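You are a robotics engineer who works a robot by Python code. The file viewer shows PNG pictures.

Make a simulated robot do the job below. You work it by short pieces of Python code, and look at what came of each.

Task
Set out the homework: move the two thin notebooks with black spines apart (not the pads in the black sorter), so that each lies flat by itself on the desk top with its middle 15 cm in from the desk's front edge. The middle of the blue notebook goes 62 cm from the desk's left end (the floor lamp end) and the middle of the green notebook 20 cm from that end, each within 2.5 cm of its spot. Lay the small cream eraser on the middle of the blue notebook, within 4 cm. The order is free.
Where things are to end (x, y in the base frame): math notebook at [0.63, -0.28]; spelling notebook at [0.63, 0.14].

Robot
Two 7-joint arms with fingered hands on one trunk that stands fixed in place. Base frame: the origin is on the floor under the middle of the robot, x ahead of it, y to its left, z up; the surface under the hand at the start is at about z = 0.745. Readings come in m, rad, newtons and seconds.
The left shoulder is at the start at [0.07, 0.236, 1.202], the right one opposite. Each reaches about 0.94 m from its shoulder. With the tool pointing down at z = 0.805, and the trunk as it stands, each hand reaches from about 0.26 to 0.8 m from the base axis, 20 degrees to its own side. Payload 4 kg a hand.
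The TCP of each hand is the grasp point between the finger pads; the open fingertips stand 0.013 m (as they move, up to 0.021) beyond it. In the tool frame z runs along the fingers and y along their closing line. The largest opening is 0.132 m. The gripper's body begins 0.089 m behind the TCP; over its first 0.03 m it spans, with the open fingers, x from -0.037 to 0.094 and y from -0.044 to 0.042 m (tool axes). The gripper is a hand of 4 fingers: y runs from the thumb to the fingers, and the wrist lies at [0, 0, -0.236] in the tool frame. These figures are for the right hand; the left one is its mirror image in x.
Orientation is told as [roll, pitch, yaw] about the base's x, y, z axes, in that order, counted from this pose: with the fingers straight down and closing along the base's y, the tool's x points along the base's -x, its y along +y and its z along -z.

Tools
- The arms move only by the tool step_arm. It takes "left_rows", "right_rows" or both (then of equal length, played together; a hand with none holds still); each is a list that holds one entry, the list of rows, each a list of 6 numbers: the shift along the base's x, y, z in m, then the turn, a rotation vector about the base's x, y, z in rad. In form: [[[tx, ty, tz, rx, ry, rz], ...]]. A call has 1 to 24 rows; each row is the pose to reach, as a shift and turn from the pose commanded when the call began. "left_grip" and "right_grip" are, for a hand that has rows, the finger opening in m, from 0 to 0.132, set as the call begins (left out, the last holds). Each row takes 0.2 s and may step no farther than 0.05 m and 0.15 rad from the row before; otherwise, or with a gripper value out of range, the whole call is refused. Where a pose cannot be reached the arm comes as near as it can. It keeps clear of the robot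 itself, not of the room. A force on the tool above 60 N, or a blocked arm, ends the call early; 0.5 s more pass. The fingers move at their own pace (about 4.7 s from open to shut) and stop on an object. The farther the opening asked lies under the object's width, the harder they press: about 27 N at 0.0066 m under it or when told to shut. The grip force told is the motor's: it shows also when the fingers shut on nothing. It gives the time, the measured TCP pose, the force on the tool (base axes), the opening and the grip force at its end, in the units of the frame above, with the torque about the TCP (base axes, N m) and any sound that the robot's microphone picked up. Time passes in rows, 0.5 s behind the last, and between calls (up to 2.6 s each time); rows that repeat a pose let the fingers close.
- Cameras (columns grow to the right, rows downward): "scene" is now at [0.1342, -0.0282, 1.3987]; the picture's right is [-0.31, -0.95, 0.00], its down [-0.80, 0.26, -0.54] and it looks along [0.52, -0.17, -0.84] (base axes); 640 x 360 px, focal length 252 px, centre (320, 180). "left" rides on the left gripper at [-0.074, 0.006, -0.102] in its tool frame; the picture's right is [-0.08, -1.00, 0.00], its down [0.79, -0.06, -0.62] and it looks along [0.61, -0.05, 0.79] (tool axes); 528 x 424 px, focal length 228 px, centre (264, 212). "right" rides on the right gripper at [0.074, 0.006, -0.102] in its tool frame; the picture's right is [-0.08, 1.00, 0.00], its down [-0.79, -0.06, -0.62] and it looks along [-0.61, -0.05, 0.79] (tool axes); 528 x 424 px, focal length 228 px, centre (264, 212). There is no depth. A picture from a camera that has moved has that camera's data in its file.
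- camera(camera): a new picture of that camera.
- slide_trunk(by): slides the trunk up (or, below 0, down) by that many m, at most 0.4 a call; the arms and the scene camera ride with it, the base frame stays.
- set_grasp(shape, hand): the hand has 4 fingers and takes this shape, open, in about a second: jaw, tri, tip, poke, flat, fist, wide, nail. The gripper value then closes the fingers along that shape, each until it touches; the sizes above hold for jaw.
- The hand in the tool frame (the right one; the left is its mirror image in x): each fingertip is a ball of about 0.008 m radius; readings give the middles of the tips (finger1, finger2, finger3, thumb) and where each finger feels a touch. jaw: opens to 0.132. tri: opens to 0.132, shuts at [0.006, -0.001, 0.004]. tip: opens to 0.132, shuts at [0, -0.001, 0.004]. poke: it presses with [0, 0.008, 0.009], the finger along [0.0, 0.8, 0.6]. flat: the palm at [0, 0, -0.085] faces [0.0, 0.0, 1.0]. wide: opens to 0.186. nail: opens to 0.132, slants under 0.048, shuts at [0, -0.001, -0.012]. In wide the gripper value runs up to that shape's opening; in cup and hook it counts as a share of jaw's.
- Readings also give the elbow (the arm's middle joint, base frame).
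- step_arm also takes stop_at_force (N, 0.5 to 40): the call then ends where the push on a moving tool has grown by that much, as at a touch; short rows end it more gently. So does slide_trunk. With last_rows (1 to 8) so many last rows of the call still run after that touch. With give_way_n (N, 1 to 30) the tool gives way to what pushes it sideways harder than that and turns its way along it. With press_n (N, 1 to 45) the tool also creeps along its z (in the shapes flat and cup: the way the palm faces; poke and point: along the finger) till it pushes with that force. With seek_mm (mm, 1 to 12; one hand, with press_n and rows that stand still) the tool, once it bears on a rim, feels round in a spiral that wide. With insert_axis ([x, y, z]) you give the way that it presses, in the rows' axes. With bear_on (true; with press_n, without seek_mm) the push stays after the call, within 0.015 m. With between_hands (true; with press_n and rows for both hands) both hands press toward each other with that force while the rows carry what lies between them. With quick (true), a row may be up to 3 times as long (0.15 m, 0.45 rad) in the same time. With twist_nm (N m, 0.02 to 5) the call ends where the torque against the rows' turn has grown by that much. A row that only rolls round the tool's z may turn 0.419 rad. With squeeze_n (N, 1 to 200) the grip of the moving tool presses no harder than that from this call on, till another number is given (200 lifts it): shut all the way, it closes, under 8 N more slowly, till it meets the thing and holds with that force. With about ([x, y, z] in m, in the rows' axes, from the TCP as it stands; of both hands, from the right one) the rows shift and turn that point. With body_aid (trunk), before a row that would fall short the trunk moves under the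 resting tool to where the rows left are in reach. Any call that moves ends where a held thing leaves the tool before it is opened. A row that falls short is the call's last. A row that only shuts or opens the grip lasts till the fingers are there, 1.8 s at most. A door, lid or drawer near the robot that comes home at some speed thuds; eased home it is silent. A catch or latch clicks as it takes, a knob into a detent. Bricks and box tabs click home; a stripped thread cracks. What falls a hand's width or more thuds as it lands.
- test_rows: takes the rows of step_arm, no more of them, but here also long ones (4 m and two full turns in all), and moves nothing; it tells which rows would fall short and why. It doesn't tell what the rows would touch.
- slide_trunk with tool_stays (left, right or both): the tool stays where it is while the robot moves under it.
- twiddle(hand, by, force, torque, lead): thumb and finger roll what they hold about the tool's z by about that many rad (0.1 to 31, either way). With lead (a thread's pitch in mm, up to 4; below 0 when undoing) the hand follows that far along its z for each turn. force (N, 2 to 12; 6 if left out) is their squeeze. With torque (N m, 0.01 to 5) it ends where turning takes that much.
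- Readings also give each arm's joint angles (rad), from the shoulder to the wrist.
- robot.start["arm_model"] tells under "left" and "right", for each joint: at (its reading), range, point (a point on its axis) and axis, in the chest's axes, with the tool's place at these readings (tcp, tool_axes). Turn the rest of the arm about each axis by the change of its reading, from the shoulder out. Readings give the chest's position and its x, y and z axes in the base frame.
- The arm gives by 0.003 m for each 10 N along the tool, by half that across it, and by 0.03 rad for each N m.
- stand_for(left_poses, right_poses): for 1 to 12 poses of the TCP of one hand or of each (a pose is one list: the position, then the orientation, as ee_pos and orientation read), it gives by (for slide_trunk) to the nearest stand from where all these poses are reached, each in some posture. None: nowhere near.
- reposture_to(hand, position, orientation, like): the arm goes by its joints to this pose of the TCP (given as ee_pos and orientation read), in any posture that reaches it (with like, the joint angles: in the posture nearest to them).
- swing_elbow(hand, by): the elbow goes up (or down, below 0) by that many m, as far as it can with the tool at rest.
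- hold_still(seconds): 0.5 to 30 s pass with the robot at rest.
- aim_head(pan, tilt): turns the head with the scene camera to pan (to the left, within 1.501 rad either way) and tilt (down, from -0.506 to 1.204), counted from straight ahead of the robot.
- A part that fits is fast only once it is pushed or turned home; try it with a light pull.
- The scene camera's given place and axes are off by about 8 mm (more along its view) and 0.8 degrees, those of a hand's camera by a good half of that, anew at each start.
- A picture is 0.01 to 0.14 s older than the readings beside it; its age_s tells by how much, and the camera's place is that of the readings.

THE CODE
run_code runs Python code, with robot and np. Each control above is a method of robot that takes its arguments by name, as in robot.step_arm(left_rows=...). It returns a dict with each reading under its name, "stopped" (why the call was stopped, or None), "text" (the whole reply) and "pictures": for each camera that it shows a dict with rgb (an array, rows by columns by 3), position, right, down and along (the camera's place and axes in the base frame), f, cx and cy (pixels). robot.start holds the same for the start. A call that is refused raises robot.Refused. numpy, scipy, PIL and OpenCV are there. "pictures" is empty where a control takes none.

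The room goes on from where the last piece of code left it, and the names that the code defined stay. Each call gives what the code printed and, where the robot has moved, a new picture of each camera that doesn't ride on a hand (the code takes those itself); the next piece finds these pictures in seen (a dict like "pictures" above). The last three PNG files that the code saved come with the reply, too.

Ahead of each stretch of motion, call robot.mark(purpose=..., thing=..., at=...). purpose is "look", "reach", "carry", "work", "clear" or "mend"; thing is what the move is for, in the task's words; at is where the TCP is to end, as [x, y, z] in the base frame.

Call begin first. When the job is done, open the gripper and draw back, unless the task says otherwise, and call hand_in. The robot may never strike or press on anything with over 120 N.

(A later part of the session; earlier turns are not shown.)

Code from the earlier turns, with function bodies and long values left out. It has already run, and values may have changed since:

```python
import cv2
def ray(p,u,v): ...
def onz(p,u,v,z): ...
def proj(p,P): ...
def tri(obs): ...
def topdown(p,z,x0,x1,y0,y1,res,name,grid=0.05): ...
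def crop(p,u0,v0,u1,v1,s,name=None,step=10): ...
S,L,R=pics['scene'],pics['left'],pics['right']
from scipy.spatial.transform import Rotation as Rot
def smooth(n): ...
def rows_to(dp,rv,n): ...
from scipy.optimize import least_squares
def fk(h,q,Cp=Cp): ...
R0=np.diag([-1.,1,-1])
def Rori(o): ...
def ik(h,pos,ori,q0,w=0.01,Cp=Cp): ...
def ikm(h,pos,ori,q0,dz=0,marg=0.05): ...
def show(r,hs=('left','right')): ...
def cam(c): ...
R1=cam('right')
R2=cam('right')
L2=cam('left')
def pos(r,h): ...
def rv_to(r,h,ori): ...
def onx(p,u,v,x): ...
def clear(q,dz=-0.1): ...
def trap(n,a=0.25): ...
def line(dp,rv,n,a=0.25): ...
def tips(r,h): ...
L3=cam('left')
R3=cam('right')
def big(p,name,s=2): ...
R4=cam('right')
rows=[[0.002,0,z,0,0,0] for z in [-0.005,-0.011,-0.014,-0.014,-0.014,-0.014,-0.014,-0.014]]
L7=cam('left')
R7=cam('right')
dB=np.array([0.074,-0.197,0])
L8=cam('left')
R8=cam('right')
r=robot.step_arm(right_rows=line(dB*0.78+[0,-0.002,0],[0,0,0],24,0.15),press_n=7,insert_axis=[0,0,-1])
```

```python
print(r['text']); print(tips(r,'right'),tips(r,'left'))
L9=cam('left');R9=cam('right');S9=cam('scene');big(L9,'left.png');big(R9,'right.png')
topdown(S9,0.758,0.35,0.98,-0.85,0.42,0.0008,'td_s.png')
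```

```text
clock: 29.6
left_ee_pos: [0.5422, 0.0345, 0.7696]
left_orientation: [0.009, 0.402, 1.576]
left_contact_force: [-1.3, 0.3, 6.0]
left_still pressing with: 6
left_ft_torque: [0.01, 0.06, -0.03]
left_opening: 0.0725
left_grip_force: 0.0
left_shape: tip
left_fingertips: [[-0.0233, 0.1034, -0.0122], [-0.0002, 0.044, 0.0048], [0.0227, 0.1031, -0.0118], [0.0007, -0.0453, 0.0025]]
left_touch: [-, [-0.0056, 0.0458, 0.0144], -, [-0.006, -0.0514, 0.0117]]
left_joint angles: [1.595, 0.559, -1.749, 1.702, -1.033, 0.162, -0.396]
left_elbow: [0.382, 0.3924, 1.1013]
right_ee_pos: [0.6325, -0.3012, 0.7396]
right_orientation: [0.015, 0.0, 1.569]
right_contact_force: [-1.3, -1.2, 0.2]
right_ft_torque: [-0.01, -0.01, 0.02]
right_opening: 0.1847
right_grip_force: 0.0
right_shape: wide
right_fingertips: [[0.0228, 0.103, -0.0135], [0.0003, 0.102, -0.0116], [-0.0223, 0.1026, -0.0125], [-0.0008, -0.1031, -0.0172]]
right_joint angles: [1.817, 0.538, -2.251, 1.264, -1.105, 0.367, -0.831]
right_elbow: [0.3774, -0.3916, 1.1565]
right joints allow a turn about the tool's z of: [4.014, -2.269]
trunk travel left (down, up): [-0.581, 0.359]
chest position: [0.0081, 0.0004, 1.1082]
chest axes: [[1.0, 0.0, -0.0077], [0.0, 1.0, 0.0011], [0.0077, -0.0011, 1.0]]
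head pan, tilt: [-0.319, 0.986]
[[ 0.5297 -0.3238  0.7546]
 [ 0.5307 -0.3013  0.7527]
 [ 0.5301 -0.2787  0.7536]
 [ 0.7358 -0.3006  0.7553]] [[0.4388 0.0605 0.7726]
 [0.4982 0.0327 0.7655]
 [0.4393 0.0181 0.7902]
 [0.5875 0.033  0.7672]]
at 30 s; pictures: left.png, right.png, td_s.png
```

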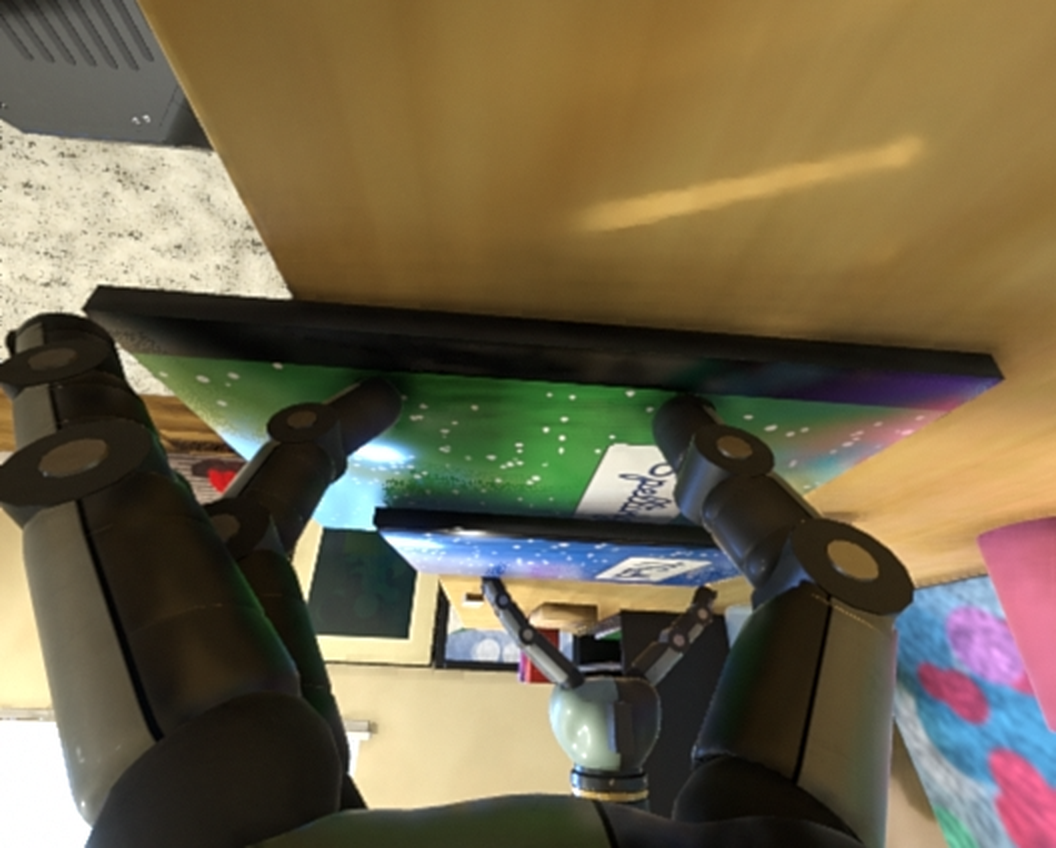

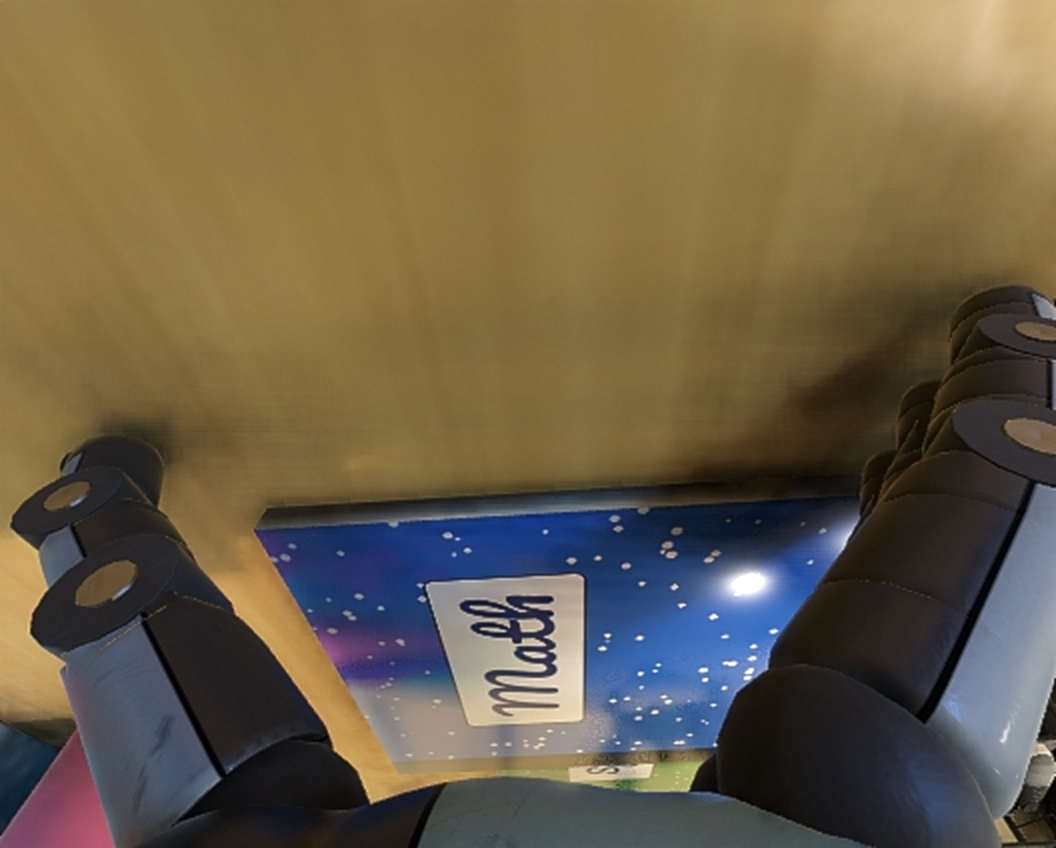

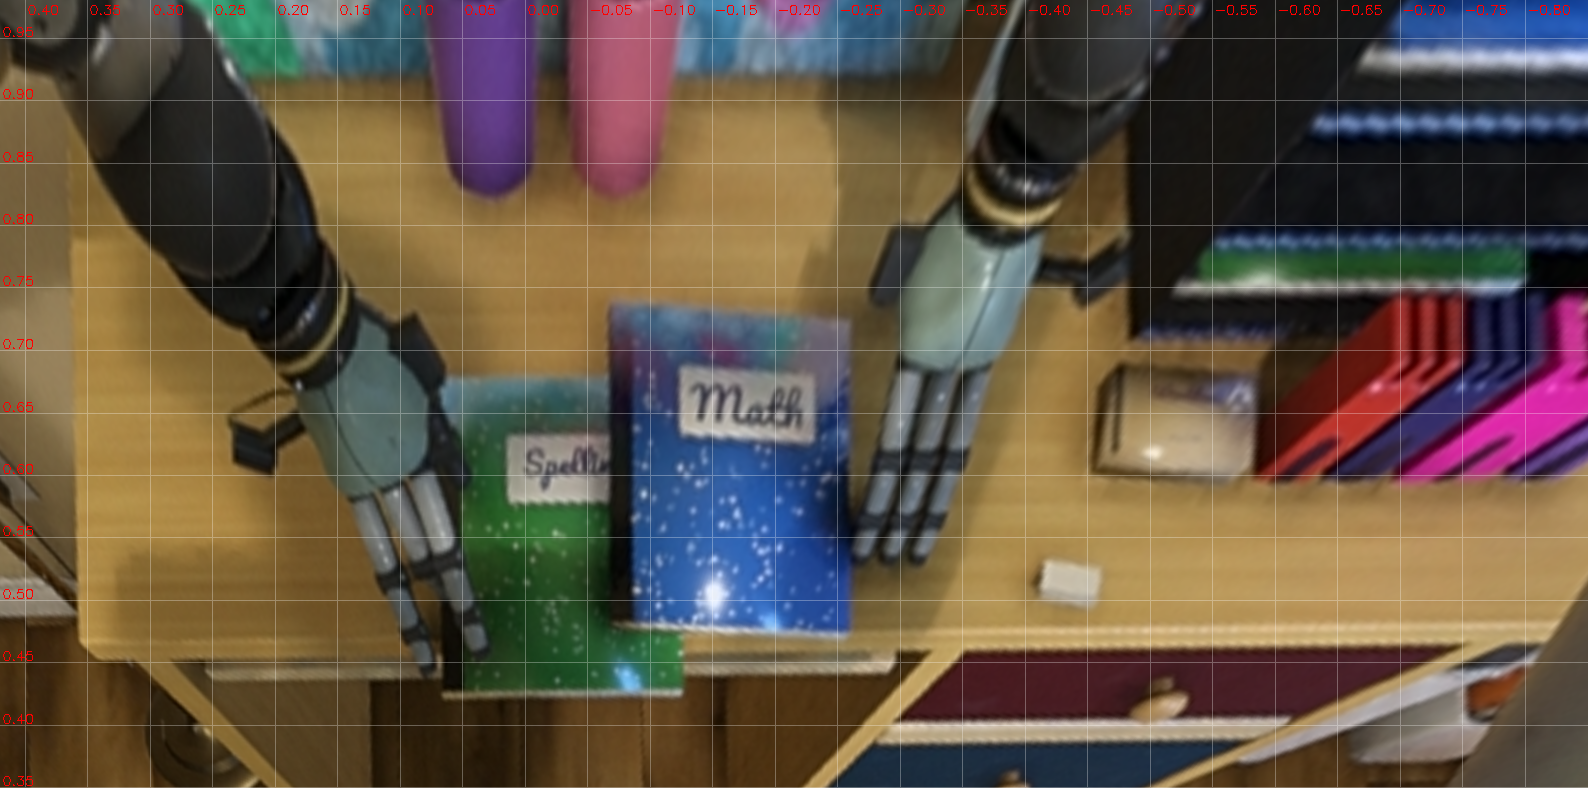

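```python
def rect(p,z,x0,x1,y0,y1,res):
    xs=np.arange(x1,x0,-res); ys=np.arange(y1,y0,-res)
    X,Y=np.meshgrid(xs,ys,indexing='ij'); P=np.stack([X,Y,np.full_like(X,z)],-1)
    uv=proj(p,P).astype(np.float32)-0.5
    im=cv2.remap(np.ascontiguousarray(p['rgb'][...,0]),uv[...,0],uv[...,1],cv2.INTER_CUBIC).astype(np.float32)
    return cv2.GaussianBlur(im,(0,0),1.5)-cv2.GaussianBlur(im,(0,0),7),P
zb=0.7625; box=(0.40,0.71,-0.21,0.05,0.0005)
ref,PP=rect(R1,zb,*box)
views={'R':(R,'r'),'R1':(R1,'r'),'R2':(R2,'r'),'R3':(R3,'r'),'R4':(R4,'r'),'L':(L,'l'),'L2':(L2,'l'),'L3':(L3,'l')}
feat=[(i,j) for i in range(110,520,50) for j in range(160,420,50)]
obs=[]
for k,(p,h) in views.items():
    im,_=rect(p,zb,*box); n=0
    for fi,(i,j) in enumerate(feat):
        t=ref[i-32:i+32,j-32:j+32]; w=im[i-62:i+62,j-62:j+62]
        m=cv2.matchTemplate(w,t,cv2.TM_CCOEFF_NORMED); _,mx,_,loc=cv2.minMaxLoc(m)
        if mx>0.75: obs.append((k,fi,proj(p,PP[i+loc[1]-30,j+loc[0]-30]))); n+=1
    print(k,n)
def corr(p,c):
    A=np.stack([p['right'],p['down'],p['along']],1); B=A@Rot.from_rotvec(c[3:6]).as_matrix()
    q=dict(p); q['position']=p['position']+A@c[:3]; q['right'],q['down'],q['along']=B.T; return q
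keys=list(views); F0=np.array([PP[i,j] for i,j in feat])
def res(x):
    cs={'r':x[:6],'l':x[6:12]}; pv=x[12:12+6*len(keys)].reshape(-1,6); o=12+6*len(keys)
    F=F0+np.c_[x[o+1:].reshape(-1,2),np.full(len(feat),x[o])]
    V={k:corr(corr(views[k][0],cs[views[k][1]]),pv[n]) for n,k in enumerate(keys)}
    e=[(proj(V[k],F[fi])-uv)/0.7 for k,fi,uv in obs]
    return np.r_[np.ravel(e),x[:12]/np.tile([.003]*3+[.005]*3,2),(pv/([.0008]*3+[.002]*3)).ravel(),x[o]/0.001]
s=least_squares(res,np.zeros(13+6*len(keys)+2*len(feat)),loss='soft_l1',x_scale=0.003)
CAL={'right':s.x[:6],'left':s.x[6:12]}; print(CAL,np.sqrt(np.mean(s.fun**2)),s.x[12+6*len(keys)],s.x[13+6*len(keys):].reshape(-1,2).mean(0))
cR=lambda p:corr(p,CAL['right']); cL=lambda p:corr(p,CAL['left'])
print('desk edge',onz(cR(R),340,44,0.745),onz(cL(L),220,158,0.745),onz(cL(L),78.5,148.5,0.745),onz(cL(L9),144,149,0.745))
print('green top corners',onz(cL(L9),41,156,0.7538),onz(cL(L9),502,188.5,0.7538),onz(cL(L9),160,263.5,0.7538))
print('blue far right top',onz(cR(R9),127.5,265,0.754),'edge',onz(cR(R9),425,247,0.754))
print('blue far left top',onz(cR(R9),199,386.5,0.7665),'near left top',onz(cL(L9),186.5,264,0.7665))
print('eraser',[onz(cR(R),u,v,0.756) for u,v in [(174.5,75.7),(205,79),(209,97.5),(176.5,93)]])
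crop(L9,140,230,260,310,10,'a.png')
```

```text
R 37
R1 54
R2 44
R3 28
R4 27
L 50
L2 40
L3 16
{'right': array([ 0.0009,  0.0006,  0.0009, -0.0088,  0.0025,  0.0013]), 'left': array([-0.0013, -0.004 , -0.003 ,  0.0024,  0.0006, -0.0002])} 0.2305570242364647 -8.224246233339489e-06 [-0.0026  0.004 ]
desk edge [ 0.4741 -0.2305  0.745 ] [0.4775 0.1186 0.745 ] [0.4763 0.3412 0.745 ] [0.4752 0.0524 0.745 ]
green top corners [0.4253 0.0509 0.7538] [0.6727 0.0532 0.7538] [ 0.4236 -0.1428  0.7538]
blue far right top [ 0.7155 -0.2704  0.754 ] edge [ 0.5419 -0.2689  0.754 ]
blue far left top [ 0.7182 -0.0835  0.7665] near left top [ 0.4703 -0.0915  0.7665]
eraser [array([ 0.4923, -0.4686,  0.756 ]), array([ 0.4998, -0.4255,  0.756 ]), array([ 0.5247, -0.4253,  0.756 ]), array([ 0.5147, -0.4728,  0.756 ])]
at 30 s; pictures: a.png
```

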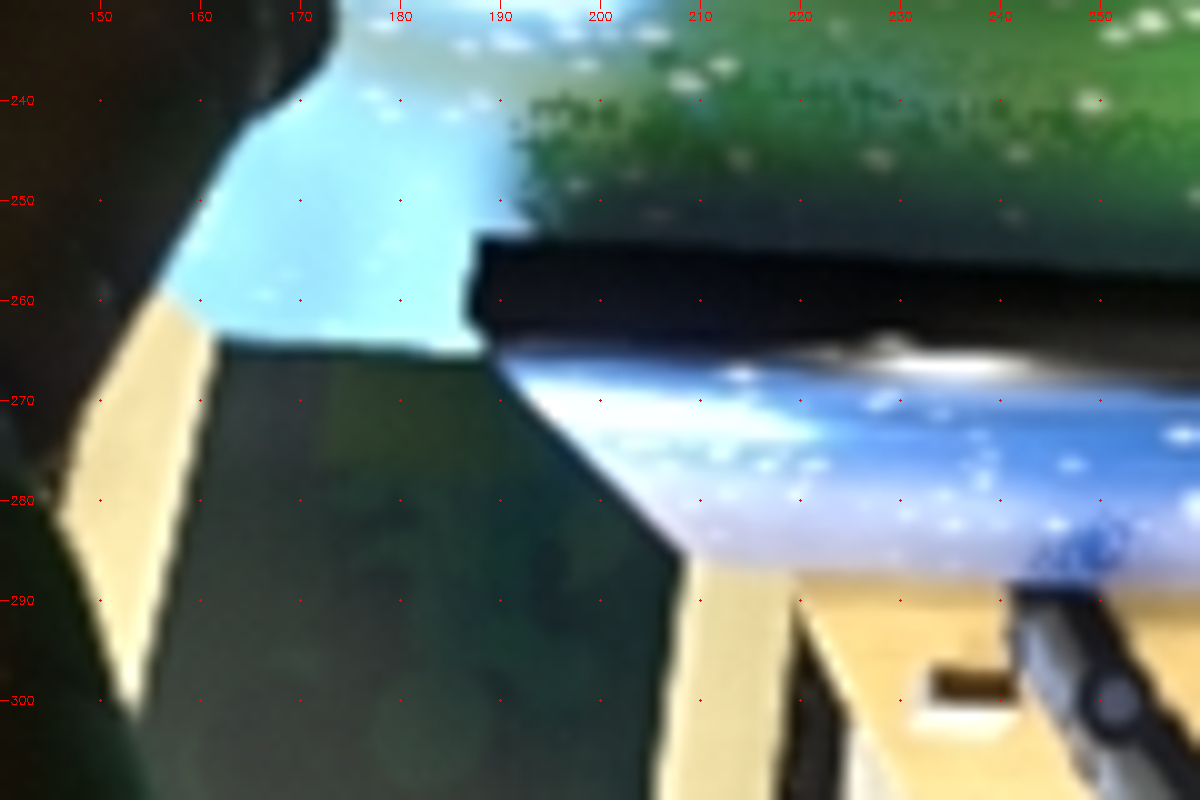

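```python
def pose_from_tips(F,T,ft=(0.058,0.0045),tt=(-0.060,0.004)):
    F=np.array(F,float);T=np.array(T,float)
    y=(F-T)/np.linalg.norm(F-T); z=np.array([0,0,-1.]); z-=y*(z@y); z/=np.linalg.norm(z); x=np.cross(y,z)
    M=np.stack([x,y,z],1)
    return F-M@np.array([0,ft[0],ft[1]]), Rot.from_matrix(M@R0.T).as_euler('xyz')
def row(r,h,p,o): return [float(a) for a in np.r_[np.array(p)-pos(r,h),rv_to(r,h,o)]]
seqL=[pose_from_tips([0.454,-0.105,0.766],[0.564,-0.062,0.766]),pose_from_tips([0.498,-0.176,0.757],[0.608,-0.133,0.766]),
      pose_from_tips([0.496,-0.149,0.756],[0.613,-0.156,0.766]),pose_from_tips([0.575,0.037,0.756],[0.693,0.037,0.756])]
seqR=[([0.508,-0.448,0.81],[0,0,1.38]),([0.508,-0.448,0.75],[0,0,1.38]),([0.508,-0.448,0.75],[0,0,1.38]),([0.63,-0.234,0.76],[0,0,1.57])]
print(seqL)
t=robot.test_rows(left_rows=[[row(r,'left',*s) for s in seqL]],right_rows=[[row(r,'right',*s) for s in seqR]]); print(t['text'])
q=np.array(r['left_joint angles'])
for p,o in seqL:
    q,e=ikm('left',p,o,q,-0.1); print(q.round(2),round(e,4),clear(q))
def ss(t): t=np.clip(t,0,1); return t*t*(3-2*t)
n=12; T=np.arange(1,n+1)/n
g=np.array(row(r,'left',*seqL[0]))
lr=[[g[0]*ss(t/0.7),g[1]*ss(t),0.004+0.008*np.sin(np.pi*t)**0.6 if t<1 else 0.004,*(g[3:]*ss(t))] for t in T]
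g=np.array(row(r,'right',*seqR[0]))
rr=[[g[0]*ss((t-0.08)/0.92),g[1]*ss((t-0.08)/0.92),g[2]*np.sin(min(1,t/0.55)*np.pi/2),*(g[3:]*ss(t))] for t in T]
def tips_at(r,h,rw,tp): return pos(r,h)+rw[:3]+np.array(tp)@(Rot.from_rotvec(rw[3:]).as_matrix()@Rori(r[h+'_orientation'])).T
for a,b in zip(lr,rr): print(tips_at(r,'left',a,[[0,0.058,0.0045],[0,-0.06,0.004]]).round(3).ravel(),tips_at(r,'right',b,[[0.023,0.103,-0.013],[0,-0.103,-0.017]]).round(3).ravel())
```

```text
[(array([ 0.508 , -0.0839,  0.7705]), array([0.    , 0.    , 1.9434])), (array([ 0.5515, -0.1551,  0.7659]), array([-0.0761,  0.    ,  1.9434])), (array([ 0.5533, -0.1524,  0.7654]), array([-0.0851,  0.    ,  1.511 ])), (array([0.633 , 0.037 , 0.7605]), array([0.    , 0.    , 1.5708]))]
every row is in reach
left fingertips at the last pose, as now bent (base frame): [[0.53, 0.061, 0.77], [0.589, 0.038, 0.752], [0.53, 0.015, 0.77], [0.678, 0.038, 0.754]]
right fingertips at the last pose, as now bent (base frame): [[0.528, -0.256, 0.774], [0.529, -0.233, 0.773], [0.529, -0.21, 0.773], [0.734, -0.233, 0.778]]
[ 1.67 -0.05 -1.78  1.38 -1.38  0.14  0.24] 0.0 (np.float64(0.2497797325297144), array([0.4232, 0.1822, 1.1342]), array([ 0.4971, -0.0853,  1.0846]))
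[ 1.63 -0.35 -1.8   0.88 -1.42  0.12  0.05] 0.0004 (np.float64(0.294046624662346), array([0.3946, 0.0832, 1.1159]), array([ 0.5203, -0.1663,  1.0786]))
[ 1.66 -0.3  -1.85  0.99 -1.33  0.16 -0.32] 0.0 (np.float64(0.28566451190051273), array([0.4012, 0.0993, 1.1265]), array([ 0.5148, -0.154 ,  1.0772]))
[ 1.67  0.07 -1.91  1.04 -1.33  0.25 -0.58] 0.0 (np.float64(0.13035270456917458), array([0.427 , 0.2267, 1.1302]), array([0.6165, 0.0261, 1.0728]))
[0.483 0.03  0.774 0.601 0.031 0.773] [ 0.53  -0.324  0.771  0.736 -0.302  0.772]
[0.479 0.022 0.775 0.597 0.026 0.774] [ 0.526 -0.326  0.786  0.733 -0.306  0.787]
[0.474 0.011 0.777 0.592 0.018 0.775] [ 0.518 -0.334  0.8    0.724 -0.318  0.801]
[ 0.469 -0.003  0.778  0.586  0.008  0.776] [ 0.505 -0.346  0.811  0.712 -0.334  0.813]
[ 0.463 -0.019  0.778  0.58  -0.003  0.776] [ 0.49  -0.361  0.819  0.698 -0.353  0.821]
[ 0.458 -0.036  0.779  0.574 -0.014  0.776] [ 0.474 -0.378  0.823  0.681 -0.375  0.826]
[ 0.454 -0.053  0.778  0.569 -0.026  0.776] [ 0.457 -0.395  0.824  0.664 -0.397  0.826]
[ 0.453 -0.07   0.777  0.566 -0.037  0.776] [ 0.44  -0.412  0.823  0.647 -0.419  0.827]
[ 0.453 -0.084  0.776  0.565 -0.047  0.775] [ 0.425 -0.428  0.823  0.632 -0.438  0.827]
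[ 0.453 -0.095  0.775  0.564 -0.055  0.775] [ 0.413 -0.44   0.823  0.62  -0.453  0.827]
[ 0.454 -0.102  0.773  0.564 -0.06   0.773] [ 0.405 -0.448  0.823  0.612 -0.464  0.827]
[ 0.454 -0.105  0.769  0.564 -0.062  0.77 ] [ 0.403 -0.451  0.823  0.609 -0.468  0.827]
at 30 s; pictures: scene
```

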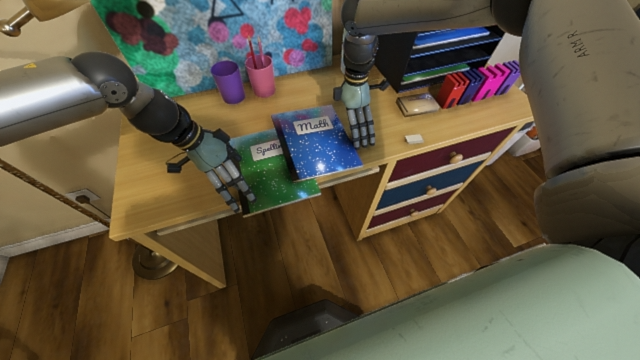

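```python
def pose_from_tips(F,T,tilt=0.2,ft=(0.058,0.0045)):
    F=np.array(F,float);T=np.array(T,float)
    y=(F-T)/np.linalg.norm(F-T); z=np.array([0,0,-1.]); z-=y*(z@y); z/=np.linalg.norm(z)
    z=Rot.from_rotvec(y*tilt).apply(z); x=np.cross(y,z)
    M=np.stack([x,y,z],1)
    return F-M@np.array([0,ft[0],ft[1]]), Rot.from_matrix(M@R0.T).as_euler('xyz')
P0=pose_from_tips([0.454,-0.105,0.766],[0.564,-0.062,0.766]); print(P0)
g=np.array(row(r,'left',*P0))
lr=[[float(a) for a in [g[0]*ss(t/0.7),g[1]*ss(t),0.004+0.008*abs(np.sin(np.pi*t))**0.6,*(g[3:]*ss(t))]] for t in T]
rr=[[float(a) for a in b] for b in rr]
robot.mark(purpose='mend',thing='blue notebook stopped short: left fingers to its corner, right hand over the eraser',at=[float(a) for a in P0[0]])
r=robot.step_arm(left_rows=[lr],right_rows=[rr],left_grip=0.10); show(r)
print(tips(r,'left'),r.get('left_touch'))
L10=cL(cam('left'));R10=cR(cam('right'));big(L10,'left.png');big(R10,'right.png')
topdown(L10,0.766,0.40,0.76,-0.3,0.10,0.0004,'td_l.png')
```

```text
(array([ 0.5077, -0.0831,  0.7704]), array([0.    , 0.2   , 1.9434]))
t 32.5 stopped None
left [0.5082, -0.0832, 0.7714] [0.003, 0.196, 1.944] F [-0.4, -0.1, -0.1] T [0.01, -0.01, 0.03] open 0.0975 grip 0.0
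   q [1.613, 0.133, -1.71, 1.602, -1.243, -0.019, 0.272] tips [[-0.0233, 0.1034, -0.0122], [0.0005, 0.0579, 0.005], [0.0227, 0.1031, -0.0118], [0.0003, -0.0609, 0.0028]]
right [0.5079, -0.4473, 0.8096] [0.004, -0.006, 1.384] F [-0.1, -0.4, 0.1] T [0.0, 0.0, 0.02] open 0.1847 grip 0.0
   q [2.108, 1.098, -2.262, 1.689, -1.333, 0.209, -0.848] tips [[0.0228, 0.103, -0.0135], [0.0003, 0.102, -0.0116], [-0.0223, 0.1026, -0.0125], [-0.0008, -0.1031, -0.0172]]
[[ 0.4027 -0.0973  0.7791]
 [ 0.4548 -0.1056  0.7668]
 [ 0.4195 -0.1393  0.7877]
 [ 0.5652 -0.0618  0.7685]] None
at 32 s; pictures: scene, left.png, right.png, td_l.png
```

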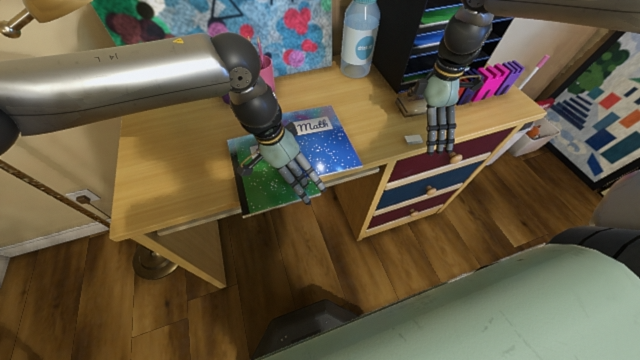

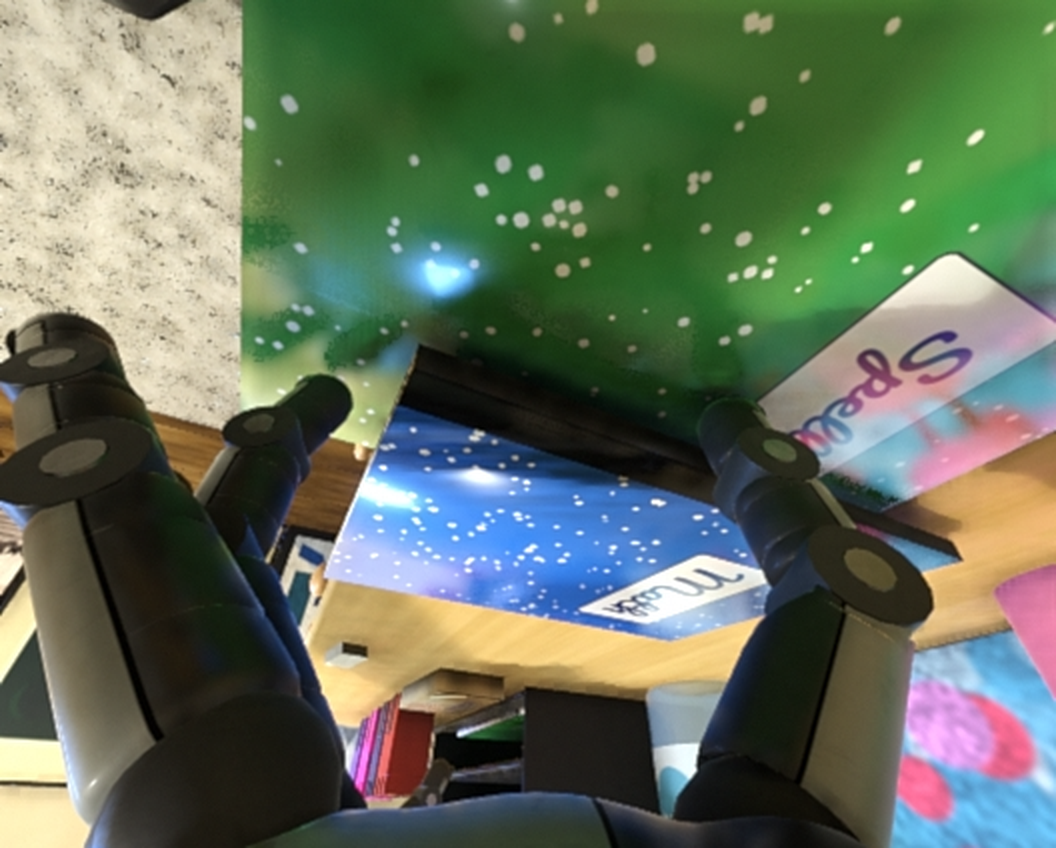

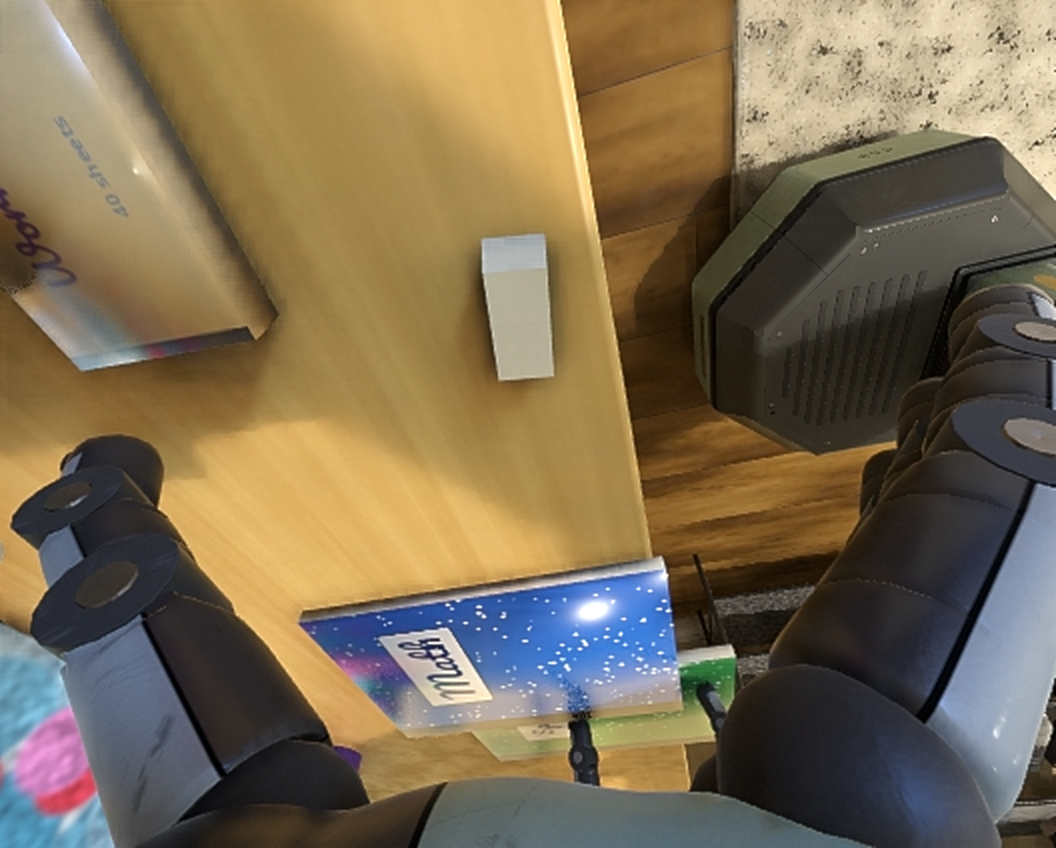

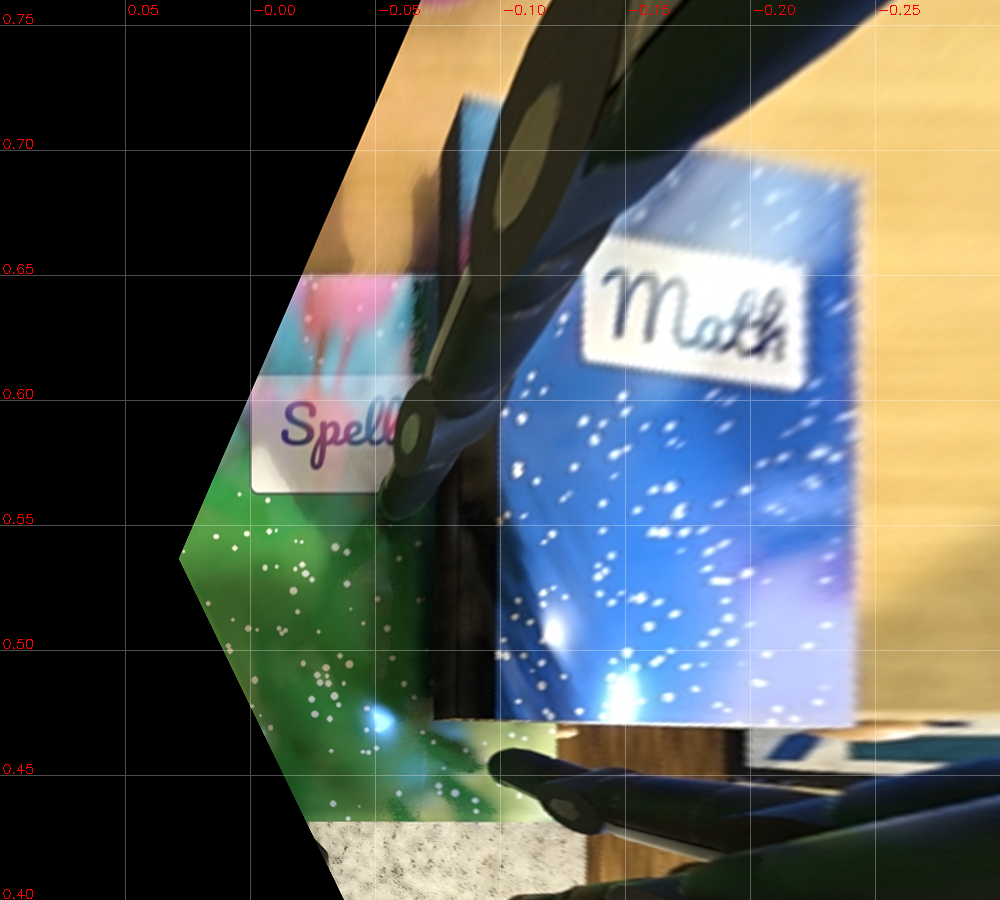

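```python
def tip_path(r,h,W,n,ft=(0.058,0.0045),a=0.2):
    # W: rows of [F(3),T(3),tilt]; the first is the present pose
    W=np.array(W,float); d=np.r_[0,np.cumsum(np.linalg.norm(np.diff(W[:,:3],axis=0),axis=1))]; d/=d[-1]
    out=[]
    for s in trap(n,a):
        w=[np.interp(s,d,W[:,k]) for k in range(7)]
        out.append(row(r,h,*pose_from_tips(w[:3],w[3:6],w[6],ft)))
    return [out]
W=[[0.4548,-0.1056,0.767,0.565,-0.0625,0.767,0.2],[0.464,-0.118,0.7645,0.574,-0.075,0.765,0.2],[0.481,-0.149,0.7645,0.591,-0.106,0.765,0.2],[0.498,-0.178,0.758,0.608,-0.135,0.765,0.2]]
robot.mark(purpose='carry',thing='blue notebook',at=[0.551,-0.156,0.766])
r=robot.step_arm(left_rows=tip_path(r,'left',W,16),stop_at_force=15); print(r['text'])
print(tips(r,'left'))
L11=cL(cam('left'));R11=cR(cam('right'));big(L11,'left.png');crop(R11,100,240,400,400,5,'right.png')
topdown(L11,0.7538,0.40,0.78,-0.36,0.10,0.0004,'td_l.png')
```

```text
clock: 36.5
left_ee_pos: [0.5503, -0.1551, 0.7633]
left_orientation: [-0.055, 0.203, 1.936]
left_contact_force: [-1.1, 0.9, 1.2]
left_ft_torque: [0.05, -0.07, 0.03]
left_opening: 0.1018
left_grip_force: 0.0
left_shape: tip
left_fingertips: [[-0.0233, 0.1034, -0.0122], [-0.0005, 0.0577, 0.0062], [0.0227, 0.1031, -0.0118], [0.0003, -0.0603, 0.0042]]
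left_touch: [-, -, -, [-0.0066, -0.0667, 0.0128]]
left_joint angles: [1.616, -0.12, -1.754, 1.236, -1.213, 0.01, 0.171]
left_elbow: [0.4121, 0.1637, 1.11]
right_ee_pos: [0.5079, -0.4473, 0.8093]
right_orientation: [0.004, -0.006, 1.384]
right_contact_force: [0.4, 0.0, -0.1]
right_ft_torque: [-0.01, 0.0, -0.01]
right_opening: 0.1847
right_grip_force: 0.1
right_shape: wide
right_fingertips: [[0.0228, 0.103, -0.0135], [0.0003, 0.102, -0.0116], [-0.0223, 0.1026, -0.0125], [-0.0008, -0.1031, -0.0172]]
right_joint angles: [2.108, 1.096, -2.262, 1.691, -1.335, 0.209, -0.846]
right_elbow: [0.2361, -0.533, 1.1776]
left joints allow a turn about the tool's z of: [3.491, -2.967]
trunk travel left (down, up): [-0.581, 0.359]
chest position: [0.0092, -0.0032, 1.1096]
chest axes: [[1.0, 0.0001, -0.0078], [-0.0001, 1.0, 0.0031], [0.0078, -0.0031, 1.0]]
head pan, tilt: [-0.319, 0.986]
[[ 0.4446 -0.1697  0.765 ]
 [ 0.4973 -0.1769  0.754 ]
 [ 0.461  -0.2117  0.7739]
 [ 0.6069 -0.134   0.7625]]
at 36 s; pictures: scene, left.png, right.png, td_l.png
```

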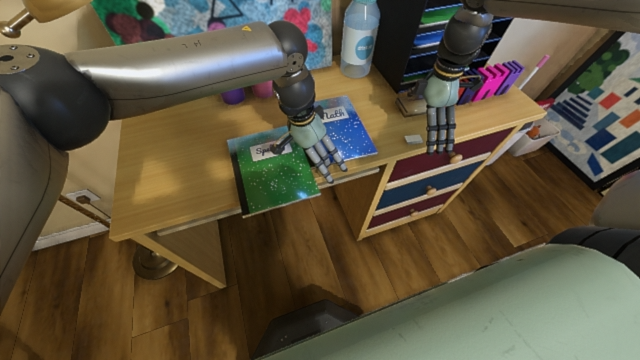

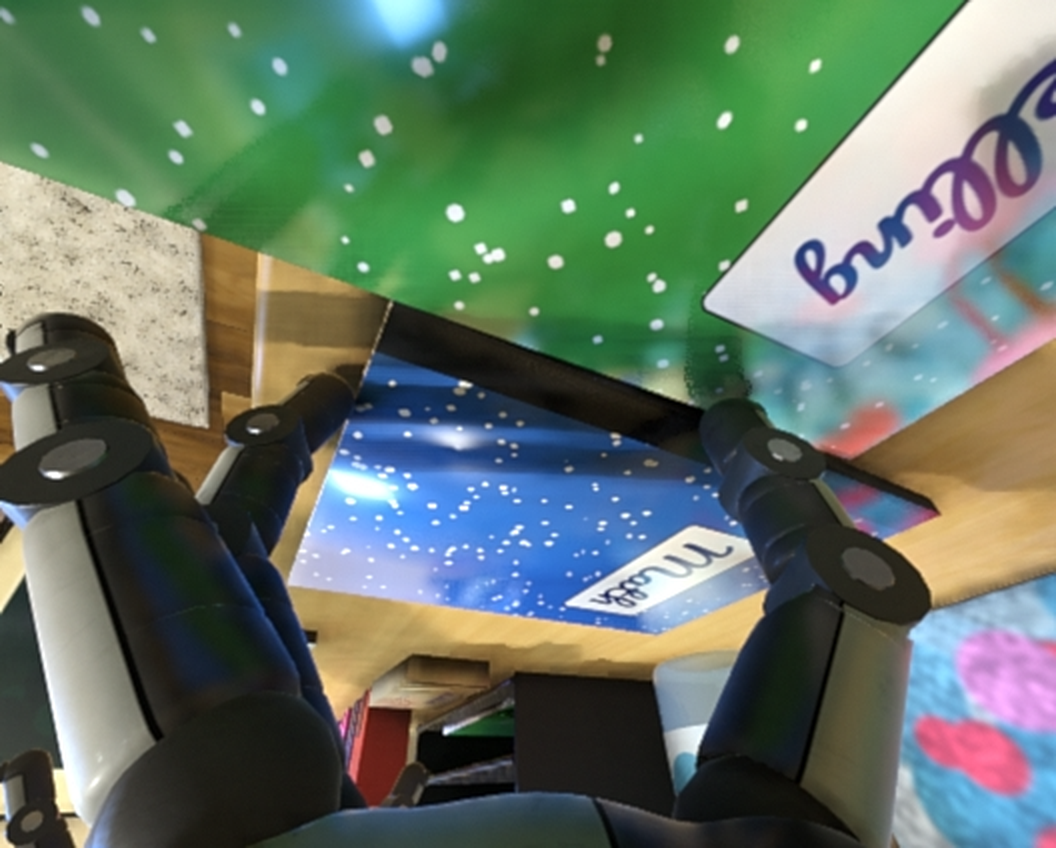

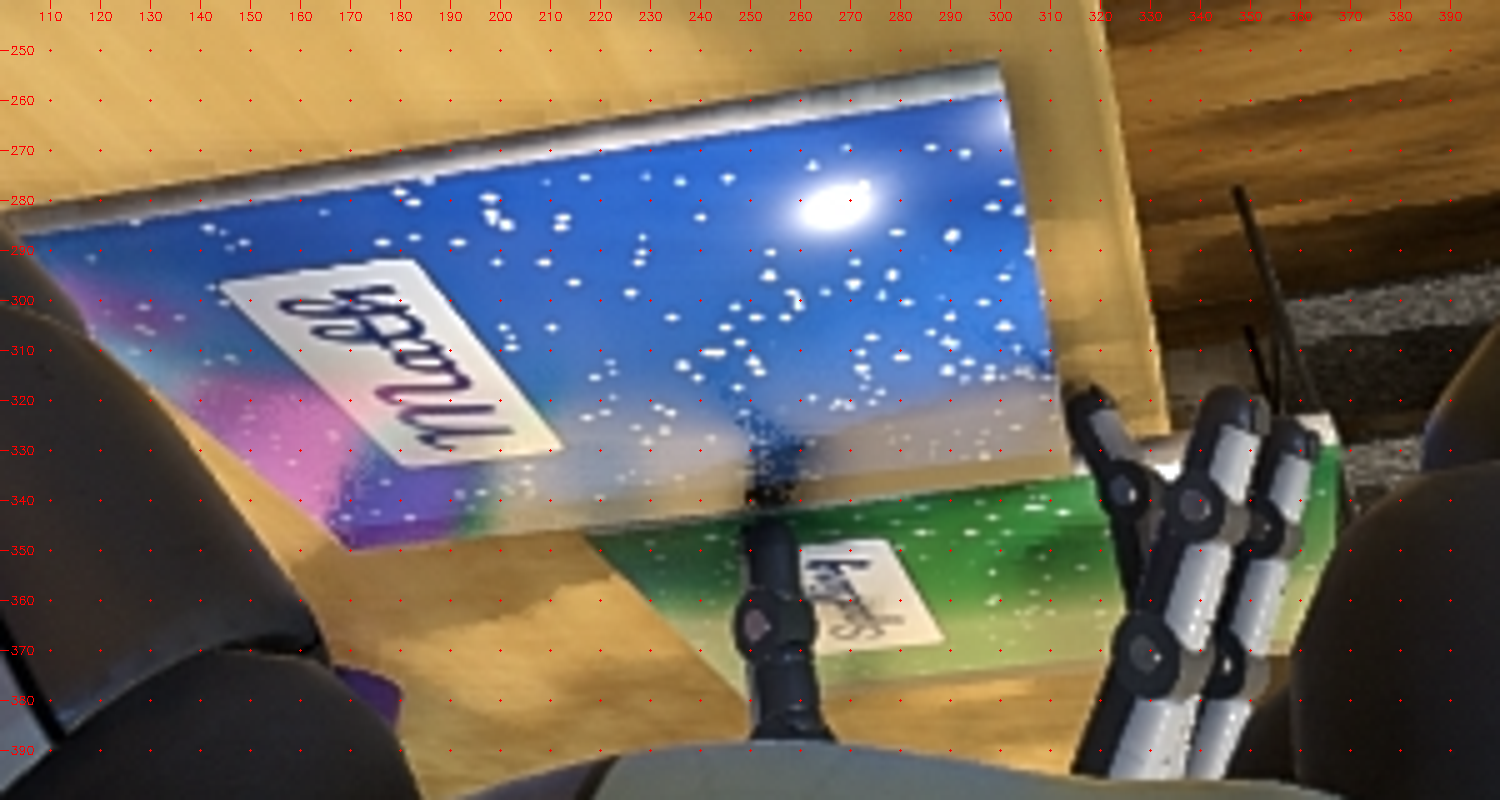

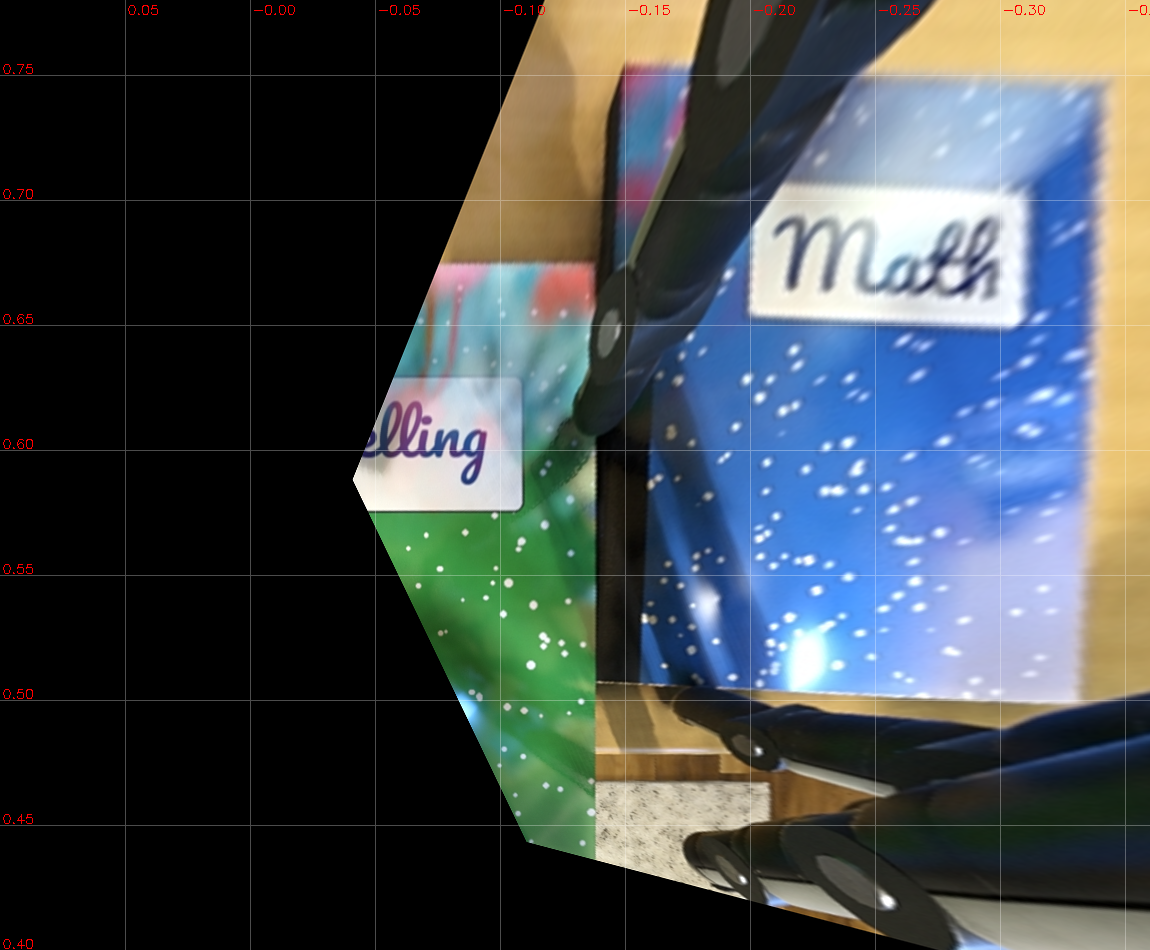

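```python
W=[[0.497,-0.177,0.7557,0.607,-0.134,0.7630,0.2],[0.493,-0.168,0.7560,0.607,-0.140,0.7665,0.2],[0.4945,-0.150,0.7555,0.612,-0.148,0.7665,0.18],[0.496,-0.135,0.7555,0.6135,-0.142,0.7665,0.16],[0.508,-0.110,0.7555,0.6255,-0.118,0.766,0.14]]
robot.mark(purpose='carry',thing='green notebook',at=[0.633,0.037,0.76])
r=robot.step_arm(left_rows=tip_path(r,'left',W,13),stop_at_force=15); show(r,['left']); print(r.get('left_touch'))
print(tips(r,'left'))
L12=cL(cam('left'));R12=cR(cam('right'));big(L12,'left.png');crop(R12,100,240,400,400,5,'right.png')
topdown(L12,0.7538,0.40,0.78,-0.36,0.10,0.0004,'td_l.png')
```

```text
t 39.7 stopped None
left [0.566, -0.1139, 0.7671] [-0.096, 0.137, 1.487] F [-0.8, -1.4, 0.7] T [-0.01, 0.01, 0.03] open 0.1006 grip 0.0
   q [1.689, -0.059, -1.859, 1.267, -1.157, 0.143, -0.286] tips [[-0.0233, 0.1034, -0.0122], [0.0005, 0.0581, 0.0057], [0.0227, 0.1031, -0.0118], [-0.0002, -0.0595, 0.004]]
[None, [-0.0072, 0.0584, 0.0075], None, None]
[[ 0.4642 -0.0819  0.7661]
 [ 0.5087 -0.1111  0.756 ]
 [ 0.4607 -0.1274  0.772 ]
 [ 0.6254 -0.1185  0.7688]]
at 40 s; pictures: scene, left.png, right.png, td_l.png
```

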